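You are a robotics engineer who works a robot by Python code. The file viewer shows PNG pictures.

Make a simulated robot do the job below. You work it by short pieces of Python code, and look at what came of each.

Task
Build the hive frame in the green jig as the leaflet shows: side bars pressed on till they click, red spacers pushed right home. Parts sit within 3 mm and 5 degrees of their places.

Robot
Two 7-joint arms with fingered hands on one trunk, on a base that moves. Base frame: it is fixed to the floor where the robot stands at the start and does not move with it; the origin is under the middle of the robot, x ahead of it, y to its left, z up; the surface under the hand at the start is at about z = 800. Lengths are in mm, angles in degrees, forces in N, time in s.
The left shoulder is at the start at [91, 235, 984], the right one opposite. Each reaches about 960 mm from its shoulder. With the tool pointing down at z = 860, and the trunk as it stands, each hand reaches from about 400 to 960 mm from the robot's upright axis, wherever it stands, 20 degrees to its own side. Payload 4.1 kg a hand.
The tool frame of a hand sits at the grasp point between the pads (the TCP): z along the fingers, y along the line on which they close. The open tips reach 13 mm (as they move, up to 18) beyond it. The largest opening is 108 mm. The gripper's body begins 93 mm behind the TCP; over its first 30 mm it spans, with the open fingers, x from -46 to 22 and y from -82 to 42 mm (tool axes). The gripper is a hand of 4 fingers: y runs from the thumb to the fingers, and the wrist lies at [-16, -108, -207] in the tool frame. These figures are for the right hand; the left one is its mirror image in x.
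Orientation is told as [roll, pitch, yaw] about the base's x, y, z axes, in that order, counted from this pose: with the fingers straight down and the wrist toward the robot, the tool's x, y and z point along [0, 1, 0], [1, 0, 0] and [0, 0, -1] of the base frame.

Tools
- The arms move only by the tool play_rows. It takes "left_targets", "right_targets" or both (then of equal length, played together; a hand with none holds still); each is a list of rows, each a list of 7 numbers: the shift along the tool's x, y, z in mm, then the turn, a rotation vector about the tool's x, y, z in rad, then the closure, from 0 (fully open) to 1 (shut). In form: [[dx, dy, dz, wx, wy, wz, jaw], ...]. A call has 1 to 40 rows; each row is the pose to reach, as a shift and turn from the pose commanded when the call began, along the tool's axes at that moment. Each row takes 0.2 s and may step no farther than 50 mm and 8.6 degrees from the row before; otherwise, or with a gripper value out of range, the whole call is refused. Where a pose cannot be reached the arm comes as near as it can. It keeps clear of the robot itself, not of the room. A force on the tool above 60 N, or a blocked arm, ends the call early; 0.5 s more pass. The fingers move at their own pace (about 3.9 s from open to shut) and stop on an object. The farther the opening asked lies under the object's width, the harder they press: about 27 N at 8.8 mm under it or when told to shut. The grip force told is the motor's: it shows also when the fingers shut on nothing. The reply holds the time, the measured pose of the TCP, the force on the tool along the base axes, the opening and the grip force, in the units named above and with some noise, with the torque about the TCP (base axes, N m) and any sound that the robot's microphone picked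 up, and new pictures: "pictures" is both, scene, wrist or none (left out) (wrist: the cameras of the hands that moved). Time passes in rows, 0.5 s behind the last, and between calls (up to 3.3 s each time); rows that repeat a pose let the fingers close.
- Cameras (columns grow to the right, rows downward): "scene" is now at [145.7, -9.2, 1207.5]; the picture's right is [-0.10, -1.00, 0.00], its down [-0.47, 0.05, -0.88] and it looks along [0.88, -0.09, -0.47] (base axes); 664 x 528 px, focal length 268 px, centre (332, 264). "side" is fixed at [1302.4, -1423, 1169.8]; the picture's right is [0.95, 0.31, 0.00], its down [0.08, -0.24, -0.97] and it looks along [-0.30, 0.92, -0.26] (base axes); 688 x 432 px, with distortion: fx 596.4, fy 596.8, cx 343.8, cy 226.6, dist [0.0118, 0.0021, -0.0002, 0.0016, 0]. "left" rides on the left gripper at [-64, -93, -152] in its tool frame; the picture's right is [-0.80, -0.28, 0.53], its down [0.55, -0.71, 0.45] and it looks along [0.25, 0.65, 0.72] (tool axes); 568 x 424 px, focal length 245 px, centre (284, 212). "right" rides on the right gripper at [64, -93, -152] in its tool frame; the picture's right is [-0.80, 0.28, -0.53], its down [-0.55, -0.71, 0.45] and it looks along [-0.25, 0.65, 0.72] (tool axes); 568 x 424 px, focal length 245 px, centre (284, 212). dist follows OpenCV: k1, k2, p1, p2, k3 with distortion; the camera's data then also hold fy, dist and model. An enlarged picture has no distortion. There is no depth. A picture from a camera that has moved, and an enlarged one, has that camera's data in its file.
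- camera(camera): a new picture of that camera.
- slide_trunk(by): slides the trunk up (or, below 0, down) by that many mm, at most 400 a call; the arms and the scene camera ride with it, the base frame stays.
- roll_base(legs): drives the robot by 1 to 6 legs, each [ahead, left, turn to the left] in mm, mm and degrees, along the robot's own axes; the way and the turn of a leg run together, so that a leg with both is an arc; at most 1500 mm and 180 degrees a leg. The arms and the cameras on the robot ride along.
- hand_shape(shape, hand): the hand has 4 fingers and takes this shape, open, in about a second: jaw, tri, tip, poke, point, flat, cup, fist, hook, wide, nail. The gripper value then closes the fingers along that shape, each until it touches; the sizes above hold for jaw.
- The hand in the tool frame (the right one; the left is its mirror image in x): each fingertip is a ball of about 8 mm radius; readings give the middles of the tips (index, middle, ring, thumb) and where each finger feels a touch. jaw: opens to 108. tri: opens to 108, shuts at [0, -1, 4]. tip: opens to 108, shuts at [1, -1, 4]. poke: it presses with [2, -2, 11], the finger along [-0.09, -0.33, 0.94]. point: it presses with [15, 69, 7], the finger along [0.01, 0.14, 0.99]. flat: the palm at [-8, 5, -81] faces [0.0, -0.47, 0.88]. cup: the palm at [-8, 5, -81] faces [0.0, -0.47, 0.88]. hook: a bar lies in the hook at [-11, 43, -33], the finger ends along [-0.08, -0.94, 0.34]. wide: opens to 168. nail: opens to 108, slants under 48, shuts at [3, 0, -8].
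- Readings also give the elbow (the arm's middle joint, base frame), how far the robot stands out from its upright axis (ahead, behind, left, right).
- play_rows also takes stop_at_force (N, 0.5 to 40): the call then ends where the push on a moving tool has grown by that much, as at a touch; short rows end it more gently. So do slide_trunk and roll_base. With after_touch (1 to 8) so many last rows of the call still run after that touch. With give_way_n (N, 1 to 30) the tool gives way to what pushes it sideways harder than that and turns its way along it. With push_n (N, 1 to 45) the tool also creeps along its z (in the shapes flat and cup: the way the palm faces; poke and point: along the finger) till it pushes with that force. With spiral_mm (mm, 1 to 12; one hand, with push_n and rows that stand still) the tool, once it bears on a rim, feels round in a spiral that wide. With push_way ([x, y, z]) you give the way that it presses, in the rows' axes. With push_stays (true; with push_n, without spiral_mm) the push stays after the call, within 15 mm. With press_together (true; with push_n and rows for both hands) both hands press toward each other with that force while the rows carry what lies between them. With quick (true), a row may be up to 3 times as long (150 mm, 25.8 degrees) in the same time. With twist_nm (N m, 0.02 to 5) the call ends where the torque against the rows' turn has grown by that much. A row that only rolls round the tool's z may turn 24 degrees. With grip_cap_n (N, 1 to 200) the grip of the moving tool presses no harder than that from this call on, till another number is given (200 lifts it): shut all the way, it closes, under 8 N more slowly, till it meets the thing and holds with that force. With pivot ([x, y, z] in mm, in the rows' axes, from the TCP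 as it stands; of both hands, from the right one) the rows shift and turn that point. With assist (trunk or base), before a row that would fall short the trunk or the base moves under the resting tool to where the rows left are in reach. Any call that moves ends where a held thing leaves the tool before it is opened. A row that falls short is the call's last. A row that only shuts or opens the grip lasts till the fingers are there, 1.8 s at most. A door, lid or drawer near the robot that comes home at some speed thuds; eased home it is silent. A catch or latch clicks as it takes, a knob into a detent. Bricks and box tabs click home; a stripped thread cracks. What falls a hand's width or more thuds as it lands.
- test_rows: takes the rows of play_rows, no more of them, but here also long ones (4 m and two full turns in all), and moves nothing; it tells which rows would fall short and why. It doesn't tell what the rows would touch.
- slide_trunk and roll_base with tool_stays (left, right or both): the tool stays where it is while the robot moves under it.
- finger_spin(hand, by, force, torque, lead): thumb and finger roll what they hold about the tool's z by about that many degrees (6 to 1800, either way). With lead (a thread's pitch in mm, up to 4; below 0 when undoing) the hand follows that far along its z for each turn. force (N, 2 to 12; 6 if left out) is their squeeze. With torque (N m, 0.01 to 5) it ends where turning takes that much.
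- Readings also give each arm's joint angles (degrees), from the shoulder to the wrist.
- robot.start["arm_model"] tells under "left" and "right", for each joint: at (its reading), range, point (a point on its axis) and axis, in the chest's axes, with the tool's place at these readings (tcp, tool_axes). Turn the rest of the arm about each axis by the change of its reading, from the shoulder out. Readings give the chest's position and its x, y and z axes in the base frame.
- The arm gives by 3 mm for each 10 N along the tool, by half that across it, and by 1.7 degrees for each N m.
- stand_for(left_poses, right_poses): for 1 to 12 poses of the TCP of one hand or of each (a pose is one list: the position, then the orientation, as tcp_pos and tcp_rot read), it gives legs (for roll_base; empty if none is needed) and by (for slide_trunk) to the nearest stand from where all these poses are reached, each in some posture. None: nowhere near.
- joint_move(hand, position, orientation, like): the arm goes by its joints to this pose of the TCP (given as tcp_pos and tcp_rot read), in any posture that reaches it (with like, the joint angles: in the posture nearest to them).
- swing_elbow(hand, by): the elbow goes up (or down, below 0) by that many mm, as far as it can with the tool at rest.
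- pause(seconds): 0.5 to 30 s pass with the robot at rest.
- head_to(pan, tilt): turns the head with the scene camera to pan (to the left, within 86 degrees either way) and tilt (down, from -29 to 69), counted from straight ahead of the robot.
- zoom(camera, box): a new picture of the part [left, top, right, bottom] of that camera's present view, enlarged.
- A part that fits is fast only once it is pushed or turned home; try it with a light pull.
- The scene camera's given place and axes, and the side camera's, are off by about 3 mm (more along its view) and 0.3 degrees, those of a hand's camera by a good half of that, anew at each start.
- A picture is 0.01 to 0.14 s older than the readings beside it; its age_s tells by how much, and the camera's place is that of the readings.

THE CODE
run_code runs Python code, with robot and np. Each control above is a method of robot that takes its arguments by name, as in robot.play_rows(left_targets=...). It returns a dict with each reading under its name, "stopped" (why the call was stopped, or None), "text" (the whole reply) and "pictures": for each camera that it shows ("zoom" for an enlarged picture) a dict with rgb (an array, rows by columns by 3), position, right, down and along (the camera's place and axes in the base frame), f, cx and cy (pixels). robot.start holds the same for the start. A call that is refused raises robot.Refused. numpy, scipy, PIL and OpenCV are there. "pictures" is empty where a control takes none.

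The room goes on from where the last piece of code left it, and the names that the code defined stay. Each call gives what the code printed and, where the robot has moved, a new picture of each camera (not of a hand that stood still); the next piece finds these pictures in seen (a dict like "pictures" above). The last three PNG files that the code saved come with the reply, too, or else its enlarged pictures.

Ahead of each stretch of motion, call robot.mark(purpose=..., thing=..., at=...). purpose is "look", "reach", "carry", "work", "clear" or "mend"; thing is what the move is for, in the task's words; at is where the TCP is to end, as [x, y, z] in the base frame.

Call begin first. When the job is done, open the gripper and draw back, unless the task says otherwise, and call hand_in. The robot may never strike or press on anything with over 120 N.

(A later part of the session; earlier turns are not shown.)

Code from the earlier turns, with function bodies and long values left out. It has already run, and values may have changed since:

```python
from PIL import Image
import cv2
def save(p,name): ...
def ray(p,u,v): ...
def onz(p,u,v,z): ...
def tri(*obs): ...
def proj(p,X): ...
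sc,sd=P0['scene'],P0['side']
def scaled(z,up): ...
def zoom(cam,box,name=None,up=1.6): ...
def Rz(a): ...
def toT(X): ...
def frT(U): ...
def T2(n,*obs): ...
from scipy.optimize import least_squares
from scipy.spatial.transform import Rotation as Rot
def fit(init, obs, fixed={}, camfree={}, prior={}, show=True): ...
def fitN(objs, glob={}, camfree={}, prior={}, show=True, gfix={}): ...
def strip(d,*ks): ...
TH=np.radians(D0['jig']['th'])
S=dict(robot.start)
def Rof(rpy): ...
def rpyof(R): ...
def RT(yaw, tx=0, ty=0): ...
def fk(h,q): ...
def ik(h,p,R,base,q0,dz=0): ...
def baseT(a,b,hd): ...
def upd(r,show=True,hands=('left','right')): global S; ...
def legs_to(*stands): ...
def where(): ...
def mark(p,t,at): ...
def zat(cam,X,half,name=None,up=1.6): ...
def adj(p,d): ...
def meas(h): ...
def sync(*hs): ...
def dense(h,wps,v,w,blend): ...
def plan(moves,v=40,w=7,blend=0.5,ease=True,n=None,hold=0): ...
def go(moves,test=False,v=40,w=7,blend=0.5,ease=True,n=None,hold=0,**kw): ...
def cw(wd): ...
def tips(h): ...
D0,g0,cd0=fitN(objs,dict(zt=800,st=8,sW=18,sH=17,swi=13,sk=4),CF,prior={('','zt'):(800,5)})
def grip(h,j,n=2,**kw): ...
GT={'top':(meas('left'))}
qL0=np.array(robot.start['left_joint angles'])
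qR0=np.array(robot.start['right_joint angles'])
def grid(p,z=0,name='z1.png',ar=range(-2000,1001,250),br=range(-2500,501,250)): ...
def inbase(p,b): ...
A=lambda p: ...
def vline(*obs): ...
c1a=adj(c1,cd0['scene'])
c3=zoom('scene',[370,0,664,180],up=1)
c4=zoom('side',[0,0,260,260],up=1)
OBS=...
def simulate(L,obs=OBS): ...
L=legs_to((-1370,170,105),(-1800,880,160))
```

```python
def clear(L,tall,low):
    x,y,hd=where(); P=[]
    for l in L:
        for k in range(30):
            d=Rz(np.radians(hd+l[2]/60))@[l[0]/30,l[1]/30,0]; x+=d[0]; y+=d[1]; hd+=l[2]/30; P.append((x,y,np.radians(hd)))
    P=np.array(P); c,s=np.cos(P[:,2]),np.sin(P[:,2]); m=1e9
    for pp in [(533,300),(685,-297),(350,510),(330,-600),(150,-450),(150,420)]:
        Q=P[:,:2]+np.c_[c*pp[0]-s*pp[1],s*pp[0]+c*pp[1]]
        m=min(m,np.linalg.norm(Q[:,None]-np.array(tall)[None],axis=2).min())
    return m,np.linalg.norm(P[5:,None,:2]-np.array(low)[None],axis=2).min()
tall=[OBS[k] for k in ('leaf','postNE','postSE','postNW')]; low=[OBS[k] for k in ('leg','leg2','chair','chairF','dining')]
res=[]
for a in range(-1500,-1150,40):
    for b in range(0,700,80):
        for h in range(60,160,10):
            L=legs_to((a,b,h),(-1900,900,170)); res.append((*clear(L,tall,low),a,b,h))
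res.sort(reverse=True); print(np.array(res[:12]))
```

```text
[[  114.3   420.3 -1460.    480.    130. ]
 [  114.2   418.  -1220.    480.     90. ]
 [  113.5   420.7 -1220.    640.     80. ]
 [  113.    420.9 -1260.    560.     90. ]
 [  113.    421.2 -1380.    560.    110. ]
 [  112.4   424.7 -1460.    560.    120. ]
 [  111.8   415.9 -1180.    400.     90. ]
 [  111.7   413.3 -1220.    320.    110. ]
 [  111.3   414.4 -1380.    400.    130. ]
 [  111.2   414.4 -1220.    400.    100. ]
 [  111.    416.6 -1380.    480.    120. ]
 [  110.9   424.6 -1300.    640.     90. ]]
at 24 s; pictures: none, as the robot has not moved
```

```python
def clear(L,tall,low):
    x,y,hd=where(); P=[]
    for l in L:
        for k in range(25):
            a=np.radians(hd+l[2]/50); x+=(np.cos(a)*l[0]-np.sin(a)*l[1])/25; y+=(np.sin(a)*l[0]+np.cos(a)*l[1])/25; hd+=l[2]/25; P.append((x,y,np.radians(hd)))
    P=np.array(P); c,s=np.cos(P[:,2]),np.sin(P[:,2]); m=1e9
    for pp in [(533,300),(685,-297),(500,-430),(450,400),(350,510),(330,-600),(150,-450),(150,420)]:
        Q=P[:,:2]+np.c_[c*pp[0]-s*pp[1],s*pp[0]+c*pp[1]]
        m=min(m,np.linalg.norm(Q[:,None]-np.array(tall)[None],axis=2).min())
    return m,np.linalg.norm(P[6:,None,:2]-np.array(low)[None],axis=2).min()
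rng=np.random.default_rng(0); res=[]
for i in range(2500):
    st=[(rng.uniform(-1450,-1200),rng.uniform(0,350),rng.uniform(50,110)),(rng.uniform(-1550,-1200),rng.uniform(550,950),rng.uniform(85,150)),(-2000,1000,180)]
    res.append((*clear(legs_to(*st),tall,low),*st[0],*st[1]))
res=[r for r in res if r[1]>380]; res.sort(reverse=True); print(np.array(res[:8]))
```

```text
[[   96.2   417.3 -1204.4   344.8   102.4 -1393.2   678.6   116.1]
 [   92.4   415.1 -1204.2   303.9   108.5 -1204.1   575.8   123.8]
 [   91.2   416.  -1203.2   294.8   108.3 -1406.2   671.7   149.1]
 [   87.8   421.7 -1203.7   338.3    98.6 -1239.9   684.6   111.2]
 [   86.7   417.1 -1201.1   288.    107.3 -1465.5   698.9   108.8]
 [   82.5   422.1 -1223.5   291.    108.4 -1465.6   702.9   131.9]
 [   79.    424.1 -1241.5   305.8   109.8 -1488.9   566.1   120.7]
 [   78.9   429.6 -1247.2   319.6   104.6 -1317.4   728.3    88.7]]
at 24 s; pictures: none, as the robot has not moved
```

```python
PL2=[((4,0,859),0,0),((-340,-30,925),-90,0),((-135,0,965),-90,0),((135,0,965),-90,0),((56,321,815),32,-18),((-150,0,855),0,-18),((-200,0,855),0,-18)]
PR2=[((239,320,910),0,0),((239,320,960),0,0),((0,0,1100),0,0),((0,0,955),0,0),((391,44,812),0,0),((522,-14,815),-44,18),((150,0,855),0,18),((200,0,855),0,18)]
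print('left tilt z axis',RT(0,0,-18)[:,2]@Rz(TH))
for st,dz in [((100,-560,90),100)]:
    for h,PP,q0 in (('left',PL2,qL0),('right',PR2,qR0)):
        for p,y,t in PP:
            q,e,pts=ik(h,frT(p),RT(y,0,t),baseT(*st),q0,dz); print('  ',h,p,y,q,round(e,1),'elb',toT(pts[3]),'wr',toT(pts[5]))
L=legs_to((-1130,330,105),(-1900,930,175)); print(L); simulate(L)
```

```text
left tilt z axis [ 0.3 -0.  -1. ]
   left (4, 0, 859) 0 [ 74.5  53.5 -77.  135.6  45.2 -89.6  99.1] 0.0 elb [-351.8 -150.4 1064.5] wr [ -12.2 -108.1 1065.9]
   left (-340, -30, 925) -90 [ 38.4  82.4 -18.5  99.  123.7 -91.2 -60.4] 0.0 elb [-500.1 -345.6 1062. ] wr [-448.2  -13.8 1131.9]
   left (-135, 0, 965) -90 [ 56.7  66.  -27.6 112.  113.6 -85.4 -31. ] 0.0 elb [-438.7 -234.6 1041.9] wr [-243.1   16.2 1171.9]
   left (135, 0, 965) -90 [ 73.9  37.3 -44.9 110.5  93.4 -77.8  -4.9] 0.0 elb [-264.4 -107.9 1037.2] wr [  26.9   16.2 1171.9]
   left (56, 321, 815) 32 [ 74.7  19.6 -66.1  56.1  38.7 -67.7  95.4] 0.0 elb [-148.9  -93.2  993.1] wr [  46.1  187.3 1006.8]
   left (-150, 0, 855) 0 [ 28.4  66.6 -27.9 136.   50.8 -73.1  70.2] 0.0 elb [-471.1 -328.7  945.1] wr [-229.3 -108.1 1046.8]
   left (-200, 0, 855) 0 [ 21.5  70.2 -19.9 133.4  56.3 -69.   62.9] 0.0 elb [-487.7 -364.3  953.7] wr [-279.3 -108.1 1046.8]
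   right (239, 320, 910) 0 [  88.    31.6  -67.8   34.3 -106.3   60.3 -157.1] 0.0 elb [ 397.4  -88.1 1105.3] wr [ 255.2  211.8 1117. ]
   right (239, 320, 960) 0 [  91.6   31.8  -66.4   32.  -105.4   64.  -159.4] 0.0 elb [ 390.9  -89.2 1130.8] wr [ 255.2  211.8 1167. ]
   right (0, 0, 1100) 0 [ 119.    33.2  -76.3   85.6  -94.5   87.6 -101.5] 0.0 elb [ 346.1 -144.1 1300.4] wr [  16.2 -108.2 1307. ]
   right (0, 0, 955) 0 [ 105.8   29.   -77.8   95.2 -108.7   85.3  -90.1] 0.0 elb [ 344.4 -102.8 1212.9] wr [  16.2 -108.2 1162. ]
   right (391, 44, 812) 0 [  57.7   75.2  -57.1  110.2 -121.4   63.5 -125.4] 0.0 elb [ 664.2 -270.1 1066.7] wr [ 407.2  -64.2 1019. ]
   right (522, -14, 815) -44 [  35.7   93.1  -42.3  119.2 -127.7   62.5  -80. ] 0.0 elb [ 710.9 -390.  1102.5] wr [ 503.9 -147.  1006.9]
   right (150, 0, 855) 0 [  66.6   52.2  -55.7  118.6 -127.1   76.1  -95.4] 0.0 elb [ 558.1 -159.1 1028.5] wr [ 229.4 -108.2 1046.9]
   right (200, 0, 855) 0 [  60.4   58.7  -50.3  120.1 -124.6   73.4 -101.8] 0.0 elb [ 599.6 -195.4 1020.6] wr [ 279.4 -108.2 1046.9]
[[471.6, 327.1, 80.74], [1038.9, 37.6, 70.0]]
leaf {'axis': 531, 'bar': 228, 'rh': 174, 'lelb': 499, 'relb': 152}
postNE {'axis': 773, 'bar': 682, 'rh': 1248, 'lelb': 411, 'relb': 1402}
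postSE {'axis': 981, 'bar': 829, 'rh': 1422, 'lelb': 562, 'relb': 1603}
postNW {'axis': 823, 'bar': 542, 'rh': 1149, 'lelb': 287, 'relb': 1377}
leg {'axis': 394, 'bar': 427, 'rh': 311, 'lelb': 620, 'relb': 288}
leg2 {'axis': 485, 'bar': 127, 'rh': 220, 'lelb': 339, 'relb': 197}
chair {'axis': 346, 'bar': 845, 'rh': 698, 'lelb': 920, 'relb': 425}
chairF {'axis': 424, 'bar': 1034, 'rh': 1083, 'lelb': 995, 'relb': 841}
dining {'axis': 326, 'bar': 937, 'rh': 959, 'lelb': 924, 'relb': 726}
at 24 s; pictures: none, as the robot has not moved
```

```python
mark('carry','top bar',frT([4,0,859]))
r=upd(robot.head_to(pan=12,tilt=36),hands=[])
r=upd(robot.slide_trunk(by=100))
L=legs_to((-1210,330,100),(-2200,960,192)); print(L); simulate(L)
r=upd(robot.roll_base(legs=L)); print(where()); sync()
hp2=r['pictures']['scene']; grid(hp2,ar=range(-6000,1,500),br=range(-4000,3001,500))
```

```text
t 25.9 stopped: None
   left_touch : [[-9.1, 11.7, 4.0], [9.5, 12.8, 3.8], [26.5, 11.7, 0.5], [0.4, -13.8, 2.0]]
   stops so far : 1
t 27.7 stopped: None
   left_touch : [[-8.9, 11.6, 3.9], [8.7, 12.5, 3.8], [27.6, 12.5, 0.0], [1.3, -14.3, 3.5]]
   stops so far : 1
   left T [-608.8  133.  1209. ] yaw,ra,rb [-65.9   0.   -0.1] F [ 0.3 -0.4 -0.7] M [-0.0, 0.02, 0.01] w 22.0 gf 17.1
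   right T [-371.4 -207.2 1164.5] yaw,ra,rb [-65.6   0.    0.2] F [ 0.   0.  -0.7] M [-0.02, -0.01, -0.01] w 108.0 gf 0.1
[[411.9, 420.0, 75.74], [1309.2, 34.9, 92.0]]
leaf {'axis': 574, 'bar': 229, 'rh': 154, 'lelb': 500, 'relb': 99}
postNE {'axis': 815, 'bar': 759, 'rh': 1319, 'lelb': 489, 'relb': 1458}
postSE {'axis': 910, 'bar': 858, 'rh': 1453, 'lelb': 591, 'relb': 1582}
postNW {'axis': 781, 'bar': 562, 'rh': 1157, 'lelb': 294, 'relb': 1360}
leg {'axis': 419, 'bar': 428, 'rh': 308, 'lelb': 622, 'relb': 254}
leg2 {'axis': 535, 'bar': 129, 'rh': 192, 'lelb': 340, 'relb': 138}
chair {'axis': 348, 'bar': 845, 'rh': 697, 'lelb': 921, 'relb': 423}
chairF {'axis': 423, 'bar': 1033, 'rh': 1082, 'lelb': 995, 'relb': 839}
dining {'axis': 327, 'bar': 937, 'rh': 957, 'lelb': 924, 'relb': 724}
t 39.6 stopped: None
   left_touch : [[-8.1, 12.4, 3.2], [9.4, 12.1, 4.1], [27.0, 12.2, -0.1], [-0.1, -13.9, 2.5]]
   stops so far : 1
   cut short : leg 1, 2
   left T [-2690.6   712.1  1210. ] yaw,ra,rb [102.4   0.    0. ] F [-0.   0.2 -0.9] M [-0.02, 0.02, 0.03] w 22.8 gf 17.4
   right T [-2854.4  1092.1  1164.8] yaw,ra,rb [102.8   0.1  -0.3] F [-1.   0.2  0.3] M [0.01, 0.03, -0.02] w 108.0 gf 0.0
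[-2200.1   937.4   192.7]
at 40 s; pictures: scene, right, left, side, z1.png
```

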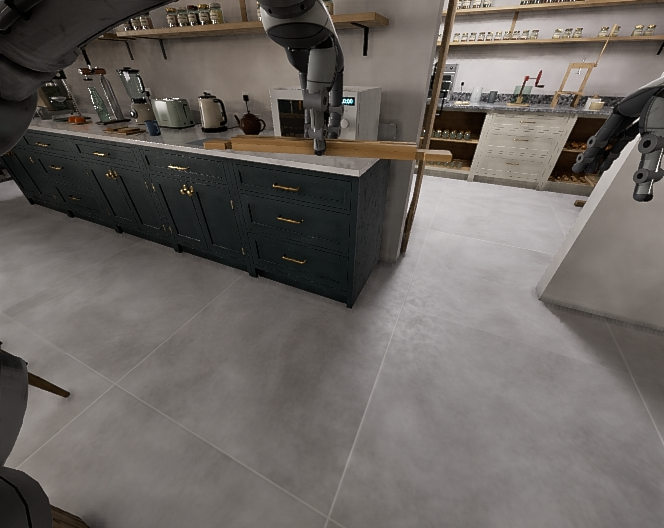

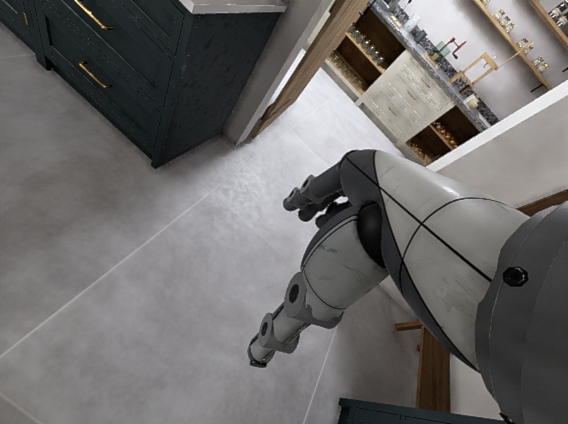

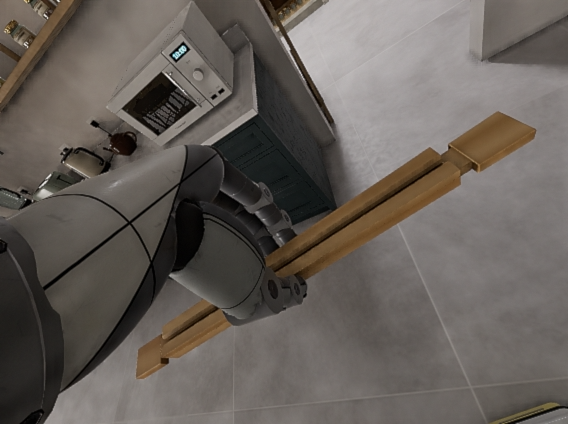

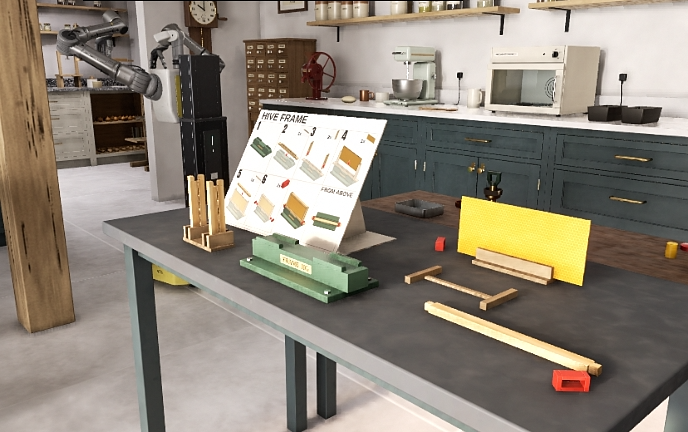

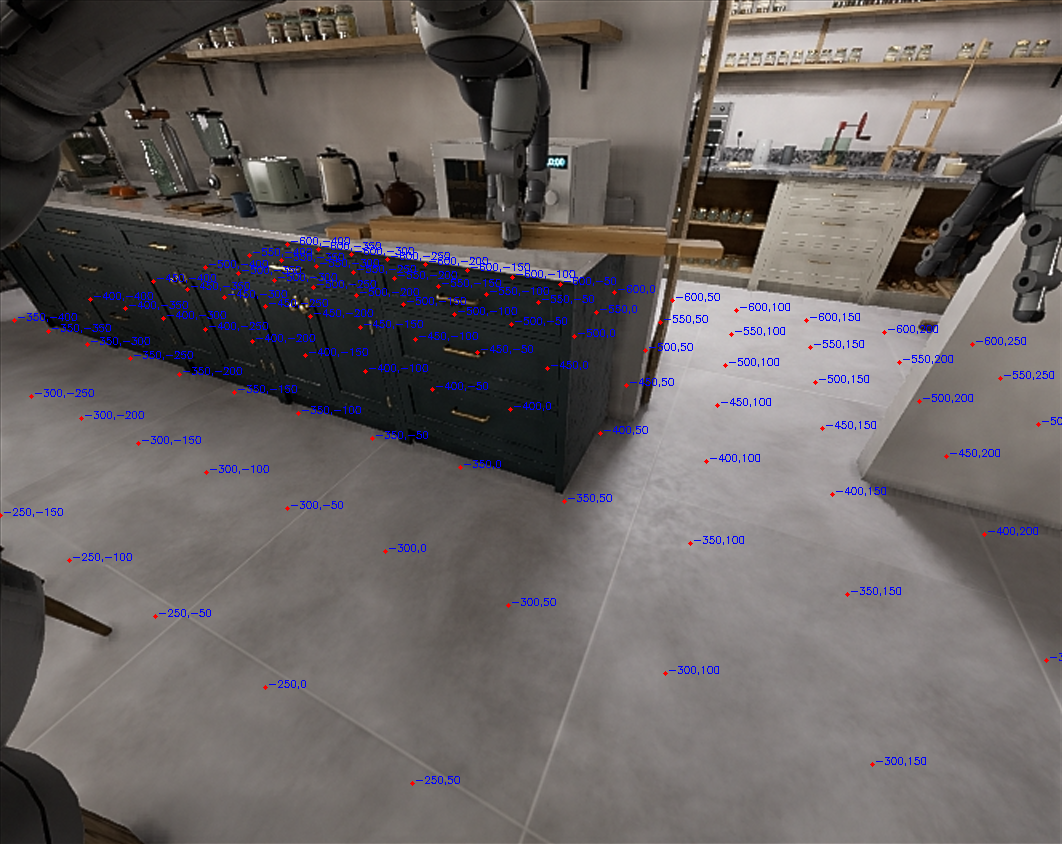

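```python
print('counter',toT(onz(hp2,350,307,0)),toT(onz(hp2,30,203,0)),[toT(onz(hp2,360,170,z)) for z in (900,930)])
print('micro',toT(onz(hp2,275,138,920)),toT(onz(hp2,355,142,920)),'kettle',toT(onz(hp2,212,131,920)),'mug',toT(onz(hp2,155,135,920)),'chair foot',toT(onz(hp2,68,395,0)),'post',toT(onz(hp2,90,526,0)),toT(onz(hp2,52,507,0)))
print('post side',[toT(onz(A(sd),u,v,0))[:2] for u,v in [(18,321),(28,333),(75,321)]])
O2={'postNW':(-2250,190),'postSW':(-2250,-50),'micro':(-3750,350),'counter':(-3500,480),'chairW':(-2400,-500)}
L=legs_to((-2930,200,270),(-2930,-1250,272)); print(L); simulate(L,O2)
```

```text
counter [-3546.9   462.7     0. ] [-3562.8 -3659.9     0. ] [array([-3575.6,   466.2,   900. ]), array([-3480.9,   498.5,   930. ])]
micro [-3938.2  -269.1   920. ] [-4045.    261.7   920. ] kettle [-3953.9  -841.9   920. ] mug [-3675.8 -1096.3   920. ] chair foot [-2408.9  -575.9     0. ] post [-2172.6    27.6     0. ] [-2144.9  -153.4     0. ]
post side [array([-2155.1,   -26.3]), array([-1981.9,   -30.1]), array([-1976. ,   173.2])]
[[1114.6, -117.9, 77.34], [1449.9, -25.3, 2.0]]
postNW {'axis': 665, 'bar': 524, 'rh': 1106, 'lelb': 253, 'relb': 1281}
postSW {'axis': 683, 'bar': 473, 'rh': 1069, 'lelb': 205, 'relb': 1282}
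micro {'axis': 832, 'bar': 973, 'rh': 390, 'lelb': 1244, 'relb': 216}
counter {'axis': 612, 'bar': 754, 'rh': 171, 'lelb': 1024, 'relb': 3}
chairW {'axis': 536, 'bar': 230, 'rh': 827, 'lelb': 32, 'relb': 1131}
at 40 s; pictures: none, as the robot has not moved
```

```python
L=legs_to((-2960,200,270),(-2960,-1280,274)); print(L)
r=upd(robot.roll_base(legs=L),hands=['left']); print(where()); sync()
hp3=r['pictures']['scene']; grid(hp3,ar=range(-4000,1,500),br=range(-5000,1,500))
```

```text
[[1134.8, -143.2, 77.34], [1479.4, -51.7, 4.0]]
t 55.9 stopped: None
   left_touch : [[-8.9, 12.2, 4.0], [10.0, 11.1, 3.4], [27.1, 11.0, 0.2], [1.1, -14.1, 1.2]]
   stops so far : 1
   cut short : leg 1
   left T [-2835.5 -1801.9  1211.4] yaw,ra,rb [-176.8    0.    -0.2] F [-0.2 -0.  -1.1] M [0.01, -0.02, 0.03] w 22.6 gf 16.6
[-2976.2 -1277.    -86.2]
at 56 s; pictures: scene, right, left, side, z1.png
```

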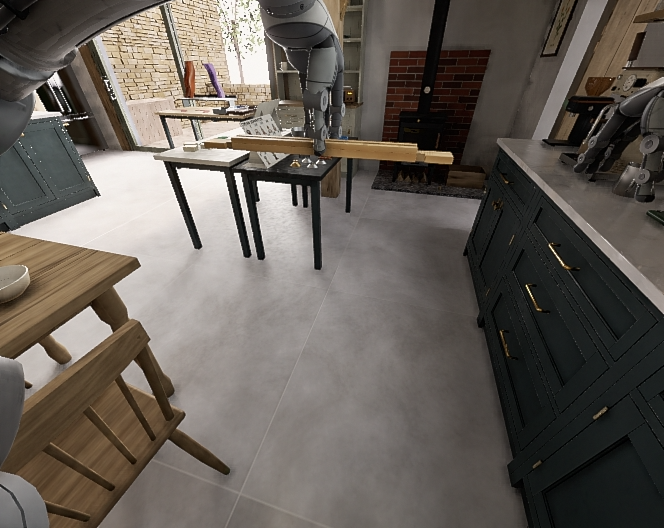

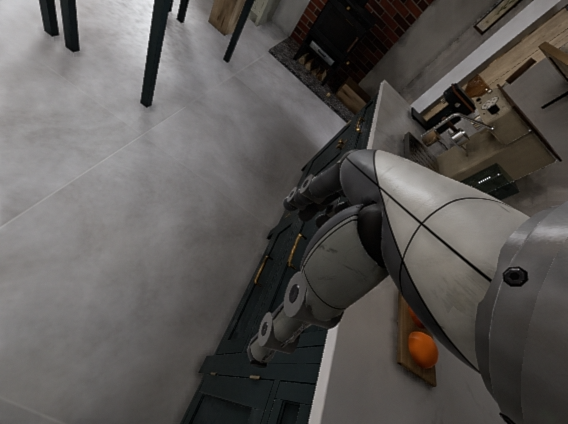

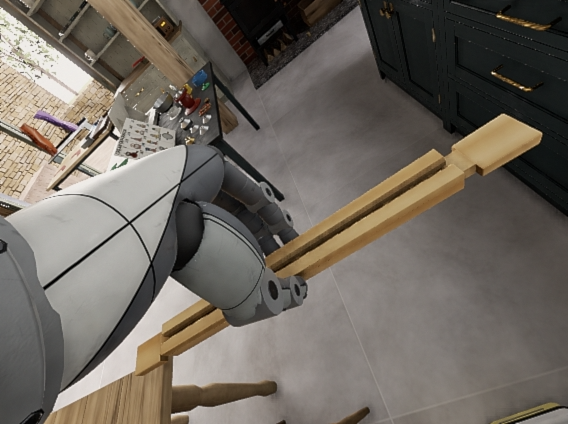

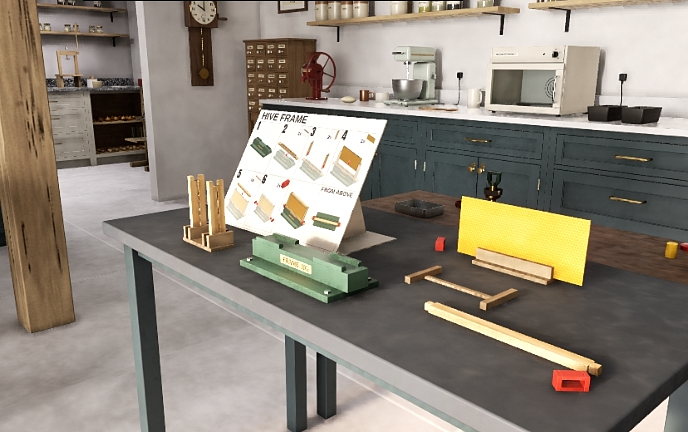

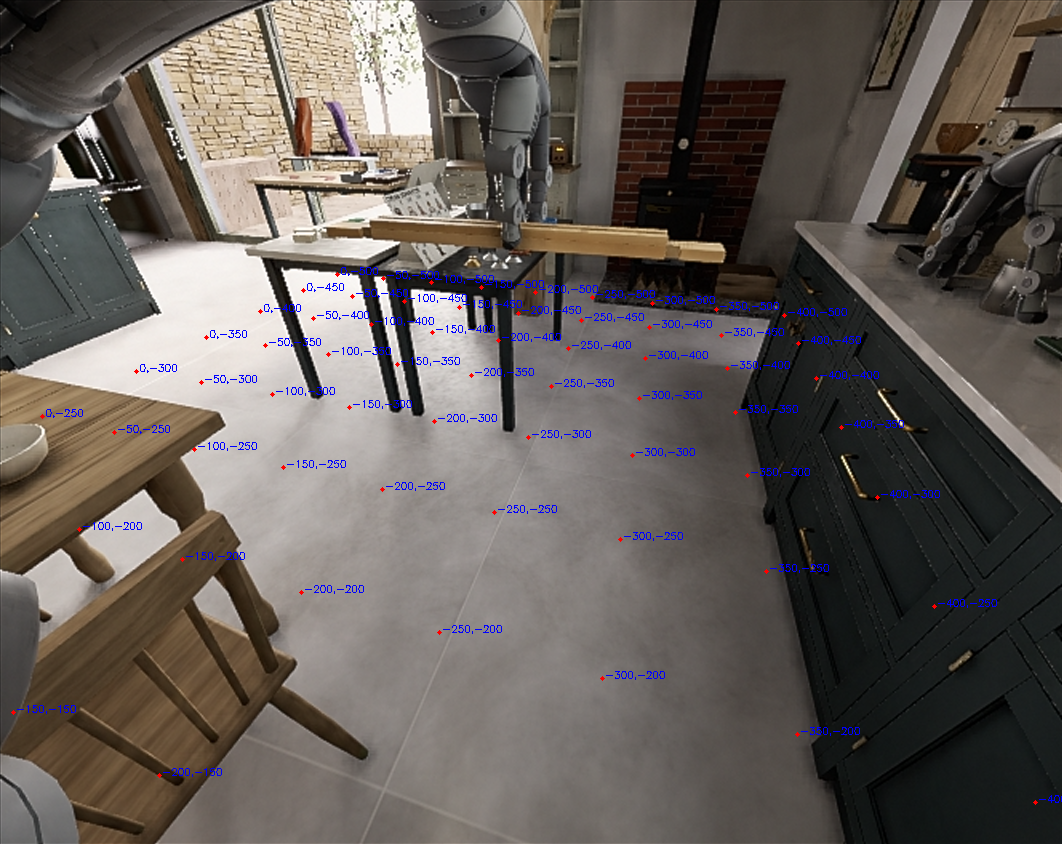

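```python
O3={'chairfoot':toT(onz(hp3,228,473,0))[:2],'diningSW':toT(onz(hp3,138,259,760))[:2],'legT':toT(onz(hp3,318,268,0))[:2],'diningSE':(-1212,-1970),'chair2':(-870,-1700)}
print(O3)
L=legs_to((-2910,-1900,-76),(-2250,-2480,0),(-1000,-2480,0),(-60,-1560,84)); print(L); simulate(L,O3)
r=upd(robot.roll_base(legs=L),hands=['left']); print(where()); sync()
```

```text
{'chairfoot': array([-2456.8, -1663.4]), 'diningSW': array([-2099. , -1973.6]), 'legT': array([-2385.7, -3045.2]), 'diningSE': (-1212, -1970), 'chair2': (-870, -1700)}
[[626.6, -30.9, 10.24], [944.9, -54.6, 76.0], [1250.0, -0.0, 0.0], [1439.7, 59.9, 84.0]]
chairfoot {'axis': 487, 'bar': 227, 'rh': 835, 'lelb': 12, 'relb': 1085}
diningSW {'axis': 506, 'bar': 408, 'rh': 963, 'lelb': 141, 'relb': 1120}
legT {'axis': 576, 'bar': 647, 'rh': 92, 'lelb': 914, 'relb': 53}
diningSE {'axis': 509, 'bar': 210, 'rh': 806, 'lelb': 9, 'relb': 1109}
chair2 {'axis': 718, 'bar': 480, 'rh': 1076, 'lelb': 280, 'relb': 1360}
t 82.2 stopped: None
   left_touch : [[-7.4, 11.8, 4.1], [9.8, 12.5, 3.7], [26.3, 11.2, 0.2], [0.9, -14.1, 2.9]]
   stops so far : 1
   cut short : leg 2, 4
   left T [ -100.9 -1049.   1209.8] yaw,ra,rb [-6.8  0.1  0.1] F [0.4 0.3 0. ] M [-0.02, 0.03, 0.01] w 21.5 gf 14.2
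[  -48.  -1592.1    83.2]
at 82 s; pictures: scene, right, left, side
```

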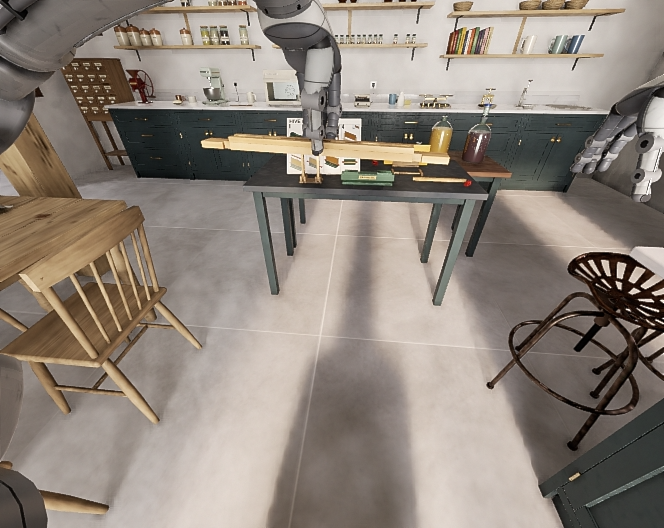

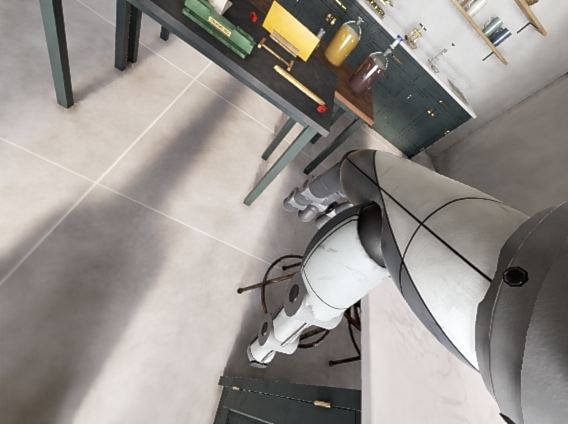

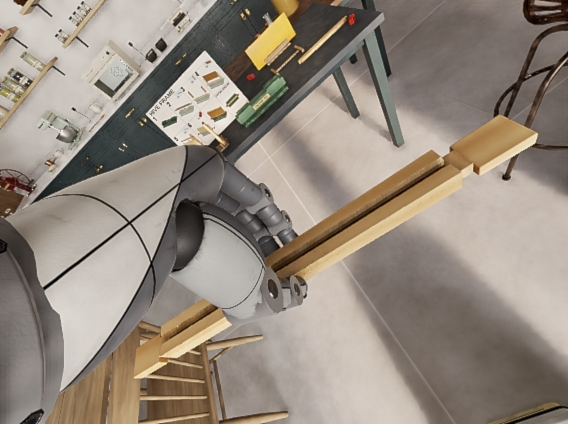

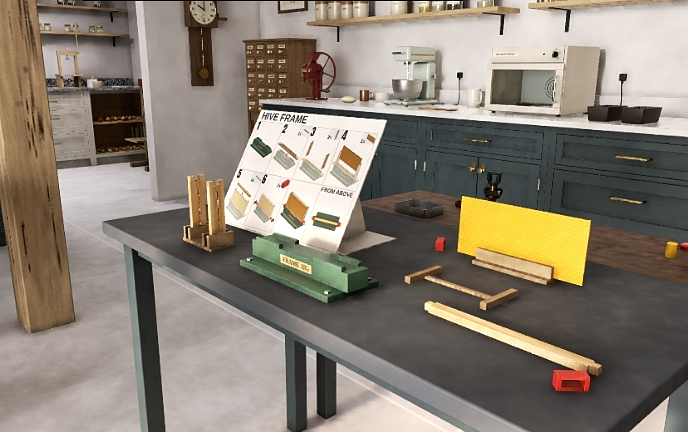

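```python
print(proj(seen['scene'],frT([[0,-24,830],[521,-13,810]])))
L=legs_to((100,-560,90)); print(L)
r=upd(robot.roll_base(legs=L)); print(where()); sync()
```

```text
[[367.3 177.4]
 [467.5 183.6]]
[[1039.7, -86.3, 6.84]]
t 89.3 stopped: None
   left_touch : [[-9.4, 11.6, 4.0], [9.6, 11.1, 3.9], [27.1, 10.9, -1.1], [1.5, -13.6, 3.1]]
   stops so far : 1
   left T [ -23.9  -27.6 1210.9] yaw,ra,rb [-0.  0.  0.] F [-0.7 -0.6 -1. ] M [0.02, 0.0, -0.02] w 21.5 gf 14.5
   right T [ 384.1   49.3 1165.3] yaw,ra,rb [ 0.5 -0.2  0.1] F [0.1 0.2 0.7] M [-0.02, 0.02, -0.03] w 108.0 gf 0.1
[  91.6 -561.4   90.4]
at 89 s; pictures: scene, right, left, side
```

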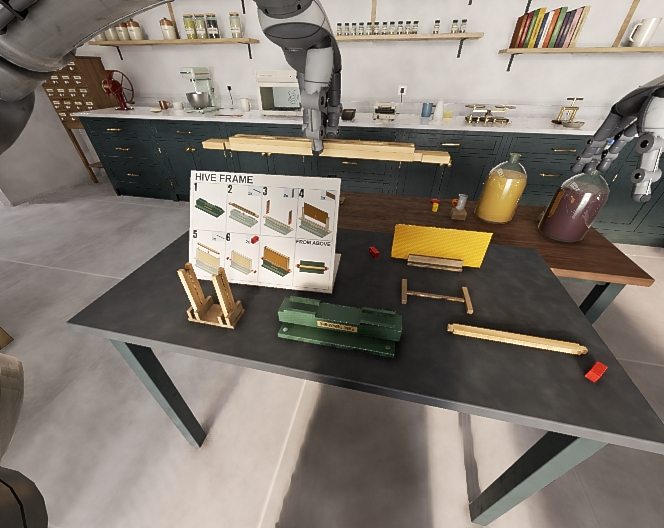

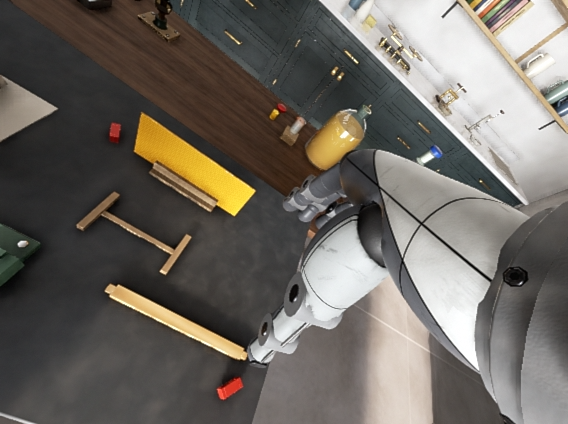

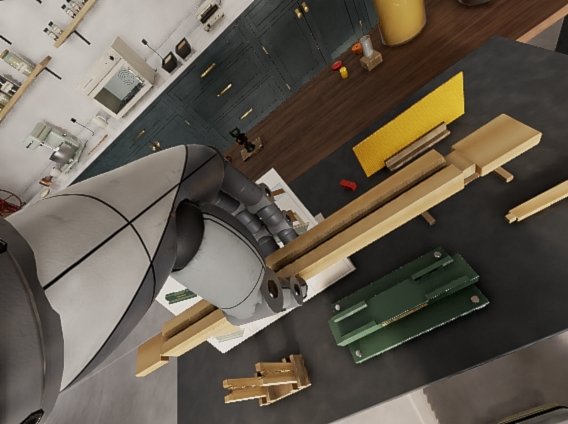

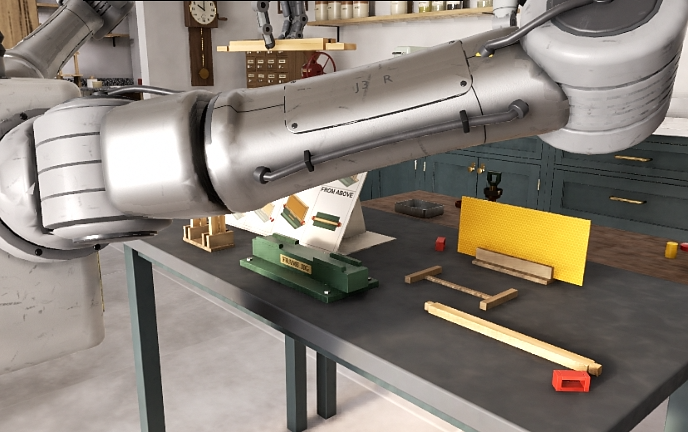

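```python
from scipy.ndimage import map_coordinates, gaussian_filter
import itertools
def box(a0,a1,b0,b1,z0,z1): return (np.array([min(a0,a1),min(b0,b1),z0],float),np.array([max(a0,a1),max(b0,b1),z1],float))
MOD={'jig':[box(-129.8,129.8,-59.6,59.6,0,11.8),box(-138.7,138.7,-23.8,23.8,11.8,45)]+[box(s*50.2,s*124,t*13.8,t*23.8,45,52.8) for s in(-1,1) for t in(-1,1)],
'top':[box(-129.6,129.6,-13,13,0,16.5)]+[box(s*141.35,s*175.05,-12.76,12.76,0,8.45) for s in(-1,1)]+[box(s*129.6,s*140.8,-8,8,0,8.6) for s in(-1,1)],
'side':[box(-5,5,-17,17,9,127.3)]+[box(-5,5,t*6.45,t*17,127.3,138.2) for t in(-1,1)]+[box(-5,5,t*8.4,t*17,0,9) for t in(-1,1)],
'sheet':[box(-132.8,132.8,-1.5,1.5,0,116)],
'bot':[box(-129.1,129.1,-9.8,9.8,0,11.7)]+[box(s*129.1,s*140.2,-6,6,0,11.7) for s in(-1,1)],
'sp':[box(-7.9,7.9,-18.9,18.9,0,18.85)]}
def skip(m,P,D):
    if m=='jig': return (abs(abs(P[:,1])-13.8)<2.5)&(P[:,2]>50.5)
    if m=='side': return ((abs(P[:,1])<9)&(P[:,2]>136))|((abs(P[:,1])<11)&(P[:,2]<2.5))|((abs(D[:,2])<.1)&(P[:,2]>5)&(P[:,2]<130))
    return np.zeros(len(P),bool)
def samples(m,step=2.0):
    P=[];D=[]
    for lo,hi in MOD[m]:
        for k in range(3):
            i,j=[x for x in range(3) if x!=k]; Ln=hi[k]-lo[k]
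            if Ln<4: continue
            n=int(max(3,min(Ln/step,8+Ln/6)))
            for u,v in itertools.product((lo[i],hi[i]),(lo[j],hi[j])):
                for t in np.linspace(lo[k]+1.5,hi[k]-1.5,n):
                    p=np.zeros(3);p[i]=u;p[j]=v;p[k]=t;P.append(p);D.append(np.eye(3)[k])
    P=np.array(P);D=np.array(D);s=~skip(m,P,D); return P[s],D[s]
def TP(a,b,z,yaw=0,ra=0,rb=0): return frT([a,b,z]),Rz(TH)@Rot.from_euler('zxy',[yaw,ra,rb],degrees=True).as_matrix()
def showp(P): return np.round(np.r_[toT(P[0]),Rot.from_matrix(Rz(TH).T@P[1]).as_euler('zxy',degrees=True)],2).tolist()
def visible(X,cam,scene):
    ok=np.ones(len(X),bool)
    for m,(t,R) in scene:
        o=(X-t)@R; d=(cam-X)@R; d=d/np.linalg.norm(d,axis=1,keepdims=True)+1e-9
        for lo,hi in MOD[m]:
            t1=(lo+.12-o)/d;t2=(hi-.12-o)/d; tn=np.minimum(t1,t2).max(1);tf=np.maximum(t1,t2).min(1)
            ok&=~((tf>tn)&(tf>0))
    return ok
CD=dict(cd0)
def A(p): return adj(p,CD[p.get('cam','side')])
def prep(p):
    if 'g' not in p:
        f=np.log(p['rgb'].astype(np.float32)+25); p['g']=[gaussian_filter(f[...,c],1.3) for c in range(3)]
    return p['g']
def efit(m,pose,pics,others=(),sig=(5,5,5,3,3,3),ranges=(3,2,1.2,.8,.6),thr=.012,mask=None,raw=False,show=True):
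    P,D=samples(m); t0,Rr=pose; x=np.zeros(6); cen=P.mean(0); RT_=Rz(TH)
    def ps(x):
        R=Rot.from_rotvec(RT_@np.radians(x[3:])).as_matrix()@Rr; return t0+Rr@cen+RT_@x[:3]-R@cen,R
    for p in pics: prep(p)
    Q=[p if raw else A(p) for p in pics]
    for rg in ranges:
        t,R=ps(x); X=P@R.T+t; M=[]
        for q in Q:
            H,W=q['rgb'].shape[:2]; uv=proj(q,X); dist=(X-q['position'])@q['along']; sc_=q['f']/dist
            ok=visible(X,q['position'],[(m,(t,R))]+list(others))&(uv[:,0]>8)&(uv[:,0]<W-8)&(uv[:,1]>8)&(uv[:,1]<H-8)&(dist>0)
            if mask is not None: ok&=mask(P)
            e=proj(q,X+D@R.T*.5)-uv; le=np.linalg.norm(e,axis=1); ok&=le/sc_>.08; e/=le[:,None]; n=np.c_[-e[:,1],e[:,0]]
            idx=np.where(ok)[0]
            if not len(idx): M.append((q,idx,np.zeros((0,2)),np.zeros((0,2)),np.zeros(0),np.zeros(0))); continue
            K=max(4,int(rg*np.median(sc_[idx]))); s=np.arange(-K-1,K+1.1,.5)
            prof=0
            for o in(-3,0,3):
                pts=uv[idx,None]+n[idx,None]*s[None,:,None]+e[idx,None]*o-.5
                prof=prof+np.stack([map_coordinates(g,[pts[...,1],pts[...,0]],order=1,mode='nearest') for g in q['g']],-1)/3
            G=np.linalg.norm(prof[:,2:]-prof[:,:-2],axis=2); ss=s[1:-1]
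            pk=np.zeros_like(G); pk[:,1:-1]=G[:,1:-1]*(G[:,1:-1]>=G[:,2:])*(G[:,1:-1]>=G[:,:-2])
            k=(pk*np.exp(-(ss/K)**2*.7)).argmax(1); g=pk[np.arange(len(k)),k]; good=g>thr
            idx=idx[good]; M.append((q,idx,uv[idx]+n[idx]*ss[k[good]][:,None],n[idx],sc_[idx],np.minimum(1,g[good]/.08)))
        def res(x,pr=True):
            t,R=ps(x); r=[((proj(q,P[i]@R.T+t)-u)*n).sum(1)/s_*w/.25 for q,i,u,n,s_,w in M if len(i)]
            return np.concatenate(r)
        def full(x):
            r=res(x); c=max(rg/.25/3,.8); return np.r_[np.sign(r)*c*np.sqrt(np.log1p((r/c)**2)),x/np.array(sig)*2]
        x=least_squares(full,x).x
    out=ps(x)
    if show: print(m,showp(out),'n',[len(i[1]) for i in M],'med',round(float(np.median(abs(res(x)))*.25),3))
    return out
def overlay(p,scene,raw=False):
    q=p if raw else A(p); im=p['rgb'].copy()
    for (m,(t,R)),col in zip(scene,itertools.cycle([(0,255,255),(255,0,255),(0,80,255)])):
        X=samples(m)[0]@R.T+t; ok=visible(X,q['position'],scene)&((X-q['position'])@q['along']>10)
        for u,v in proj(q,X[ok]) if ok.any() else []:
            if abs(u)<5000 and abs(v)<5000: cv2.circle(im,(int(round((u-.5)*16)),int(round((v-.5)*16))),26,col,-1,cv2.LINE_AA,4)
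    return im
def sheet(ims,name='z1.png',w=640,cols=2):
    ims=[cv2.resize(i,(w,int(i.shape[0]*w/i.shape[1])),interpolation=cv2.INTER_AREA) for i in ims]; rows=[]
    for k in range(0,len(ims),cols):
        r_=ims[k:k+cols]; h=max(i.shape[0] for i in r_); row=np.zeros((h,w*cols,3),np.uint8)
        for j,i in enumerate(r_): row[:i.shape[0],j*w:(j+1)*w]=i
        rows.append(row)
    Image.fromarray(np.vstack(rows)).save(name)
def comp(A_,B_): return A_[0]+A_[1]@B_[0],A_[1]@B_[1]
def inv(A_): return -A_[1].T@A_[0],A_[1].T
JP=TP(0.7,-1.1,799.7,-0.09)
js=[zat('scene',frT([s*90,0,830]),62) for s in(-1,1)]; jl=[zat('left',frT([s*90,0,830]),70) for s in(-1,1)]; jd=[zat('side',frT([s*90,0,830]),45) for s in(-1,1)]
Js=efit('jig',JP,js,sig=(5,5,.3,.1,.1,1)); Jl=efit('jig',JP,jl,sig=(5,5,.3,.1,.1,1)); Jd=efit('jig',JP,jd,sig=(5,5,.3,.1,.1,1))
Gtop=comp(inv(GT['top']),TP(-203.6,407.6,799.7,180)); Pt=comp(meas('left'),Gtop); print(showp(Pt))
tl=[zat('left',Pt[0]+Pt[1]@[s*140,0,8],35) for s in(-1,1)]; ts=[zat('scene',Pt[0]+Pt[1]@[s*140,0,8],40) for s in(-1,1)]
Pt=efit('top',Pt,tl+ts,ranges=(5,4,3,2,1.2,.8,.6),mask=lambda P:abs(P[:,0])>90)
sheet([overlay(p,[('jig',Js)]) for p in js]+[overlay(p,[('top',Pt)]) for p in tl+ts])
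```

```text
jig [1.07, 1.14, 799.89, -0.13, 0.01, 0.01] n [241, 228] med 0.143
jig [0.72, 1.4, 799.83, 0.01, -0.01, -0.01] n [253, 282] med 0.11
jig [-0.44, -0.25, 799.21, -0.02, -0.01, 0.0] n [258, 298] med 0.129
[-28.59, -28.66, 1197.01, 0.0, 0.0, 0.1]
top [-28.61, -29.76, 1196.74, 0.32, -1.12, 0.36] n [102, 107, 106, 140] med 0.121
at 89 s; pictures: z1.png
```

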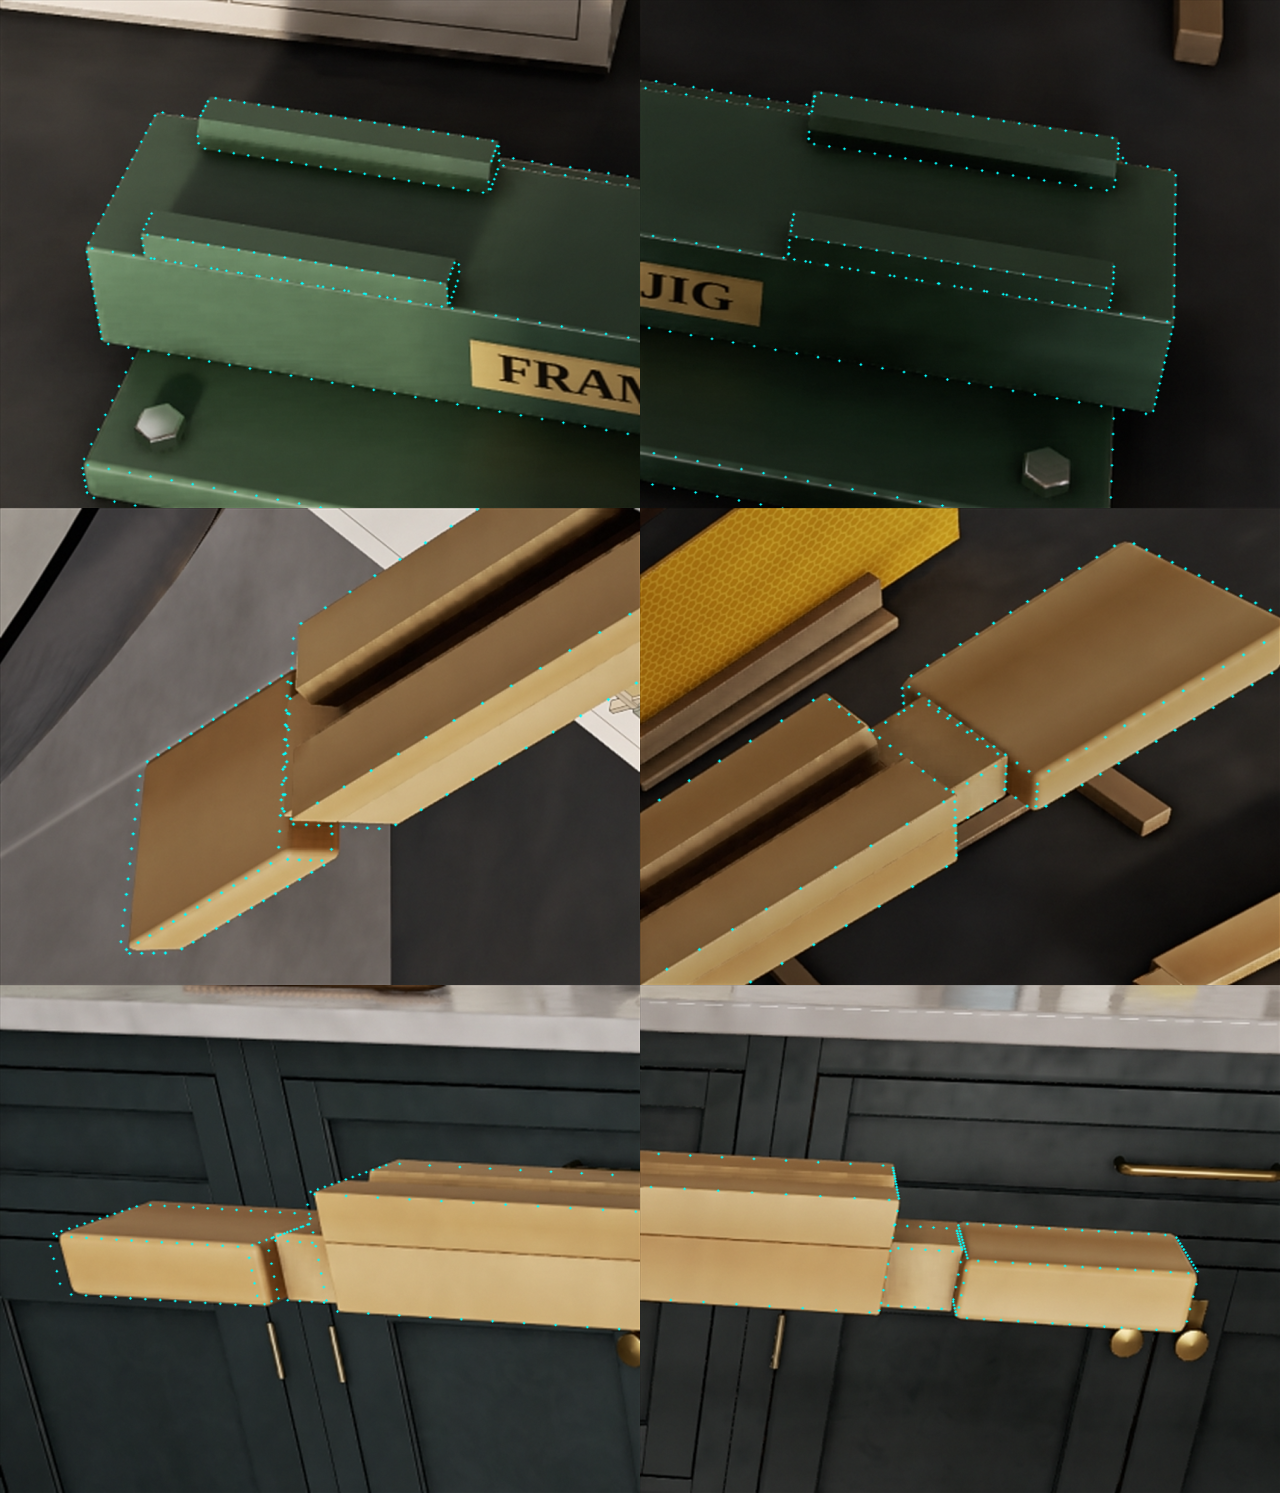

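```python
print([js[i]['position'] for i in(0,1)],[tl[i]['position'] for i in(0,1)],[np.round(ts[i]['along'],4).tolist() for i in(0,1)])
Gtop=comp(inv(meas('left')),Pt)
def tcp_for(P,G): return comp(P,inv(G))
tg=tcp_for(TP(0.7,1.0,862,-0.05,-0.5,0),Gtop)
mv={'left':[(tg[0]+[0,0,80],tg[1]),tg]}
go(mv,test=True)
mark('carry','top bar',tg[0]-[0,0,17])
r=go(mv); print(toT(S['left_elbow']),S['left_joint angles'])
```

```text
[array([ 776. , -853.4, 1294.4]), array([ 776. , -853.4, 1294.4])] [array([ 897.5, -578.9, 1363.5]), array([ 897.5, -578.9, 1363.5])] [[0.2472, 0.7692, -0.5893], [0.2472, 0.7692, -0.5893]]
11 every row is in reach
left fingertips at the last pose, as now bent (base frame): [[944.0, -445.0, 872.0], [928.0, -435.0, 872.0], [913.0, -427.0, 876.0], [917.0, -472.0, 872.0]]
t 92.0 stopped: None
   left_touch : [[-8.9, 11.6, 4.1], [9.4, 12.3, 3.8], [27.5, 11.8, 0.0], [1.0, -13.8, 2.7]]
   left joints allow a turn about the tool's z of : [260.0, -70.0]
   stops so far : 1
   left T [  5.4   1.5 875. ] yaw,ra,rb [-0.3  0.3 -0.6] F [ 0.3  0.2 -0.4] M [0.04, 0.03, 0.02] w 21.5 gf 14.8
[-353.  -148.  1088.8] [78.6, 53.6, -78.7, 135.9, 47.0, -88.3, 100.7]
at 92 s; pictures: scene, left, side
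```

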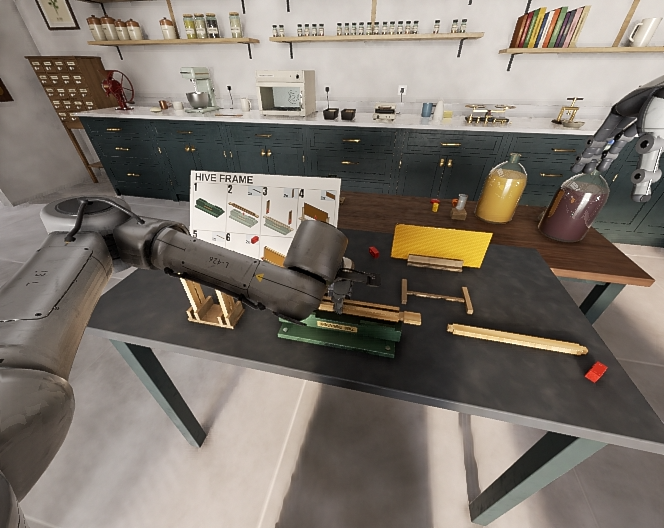

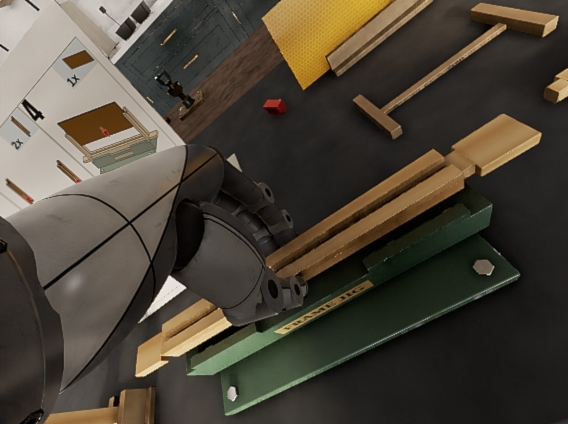

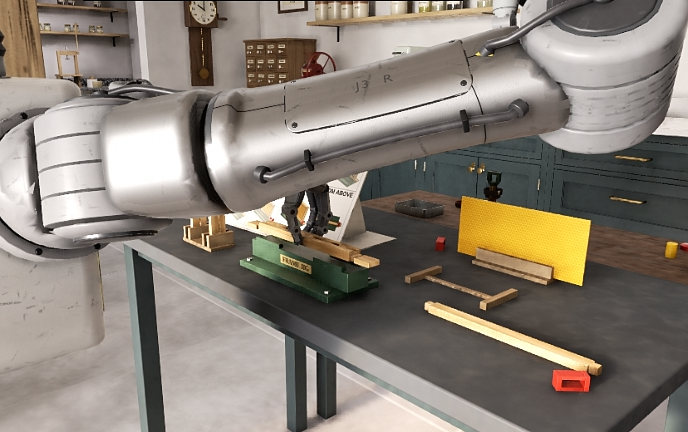

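```python
J0=TP(0.7,1.0,799.8,-0.05)
TH=TH+np.radians(-0.05); O=np.r_[J0[0][:2],0]; print(showp(J0))
CD['fixed']=np.zeros(6)
def moved(p,T):
    q=A(p); q['position']=T[0]+T[1]@q['position']
    for k in('right','down','along'): q[k]=T[1]@q[k]
    q['cam']='fixed'; return q
def anchor(pics,others=(),extra=(),sig=(3,3,3,.15,.15,.15),**kw):
    Jc=efit('jig',J0,pics,others=others,sig=sig,**kw); T=comp(J0,inv(Jc))
    return [moved(p,T) for p in list(pics)+list(extra)],T
Pt=comp(meas('left'),Gtop); print(showp(Pt))
_,Tside=anchor(jd); _,Tscene=anchor(js)
pl,_=anchor([zat('left',frT([s*115,0,850]),55) for s in(-1,1)],[('top',Pt)])
pd=[moved(zat('side',frT([s*125,0,860]),42),Tside) for s in(-1,1)]
ps_,_=anchor([zat('scene',frT([115,0,845]),62)],[('top',Pt)])
Pt=efit('top',Pt,pl+pd+ps_,others=[('jig',J0)],mask=lambda P:abs(P[:,0])>60)
sheet([overlay(p,[('top',Pt),('jig',J0)]) for p in pl+pd])
```

```text
[0.0, 0.0, 799.8, -0.0, 0.0, 0.0]
[0.05, -1.54, 860.78, 0.07, -0.82, -0.23]
jig [-3.57, 0.76, 798.17, 0.17, 0.01, 0.07] n [260, 299] med 0.125
jig [0.39, 0.05, 799.99, -0.07, 0.02, 0.02] n [241, 228] med 0.135
jig [0.55, 0.17, 798.56, -0.04, -0.0, -0.0] n [63, 75] med 0.073
jig [0.28, -0.88, 801.58, -0.03, 0.04, 0.0] n [114] med 0.086
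top [-0.82, -0.54, 861.36, 0.55, -0.16, -0.17] n [119, 71, 51, 173, 155] med 0.134
at 92 s; pictures: z1.png
```

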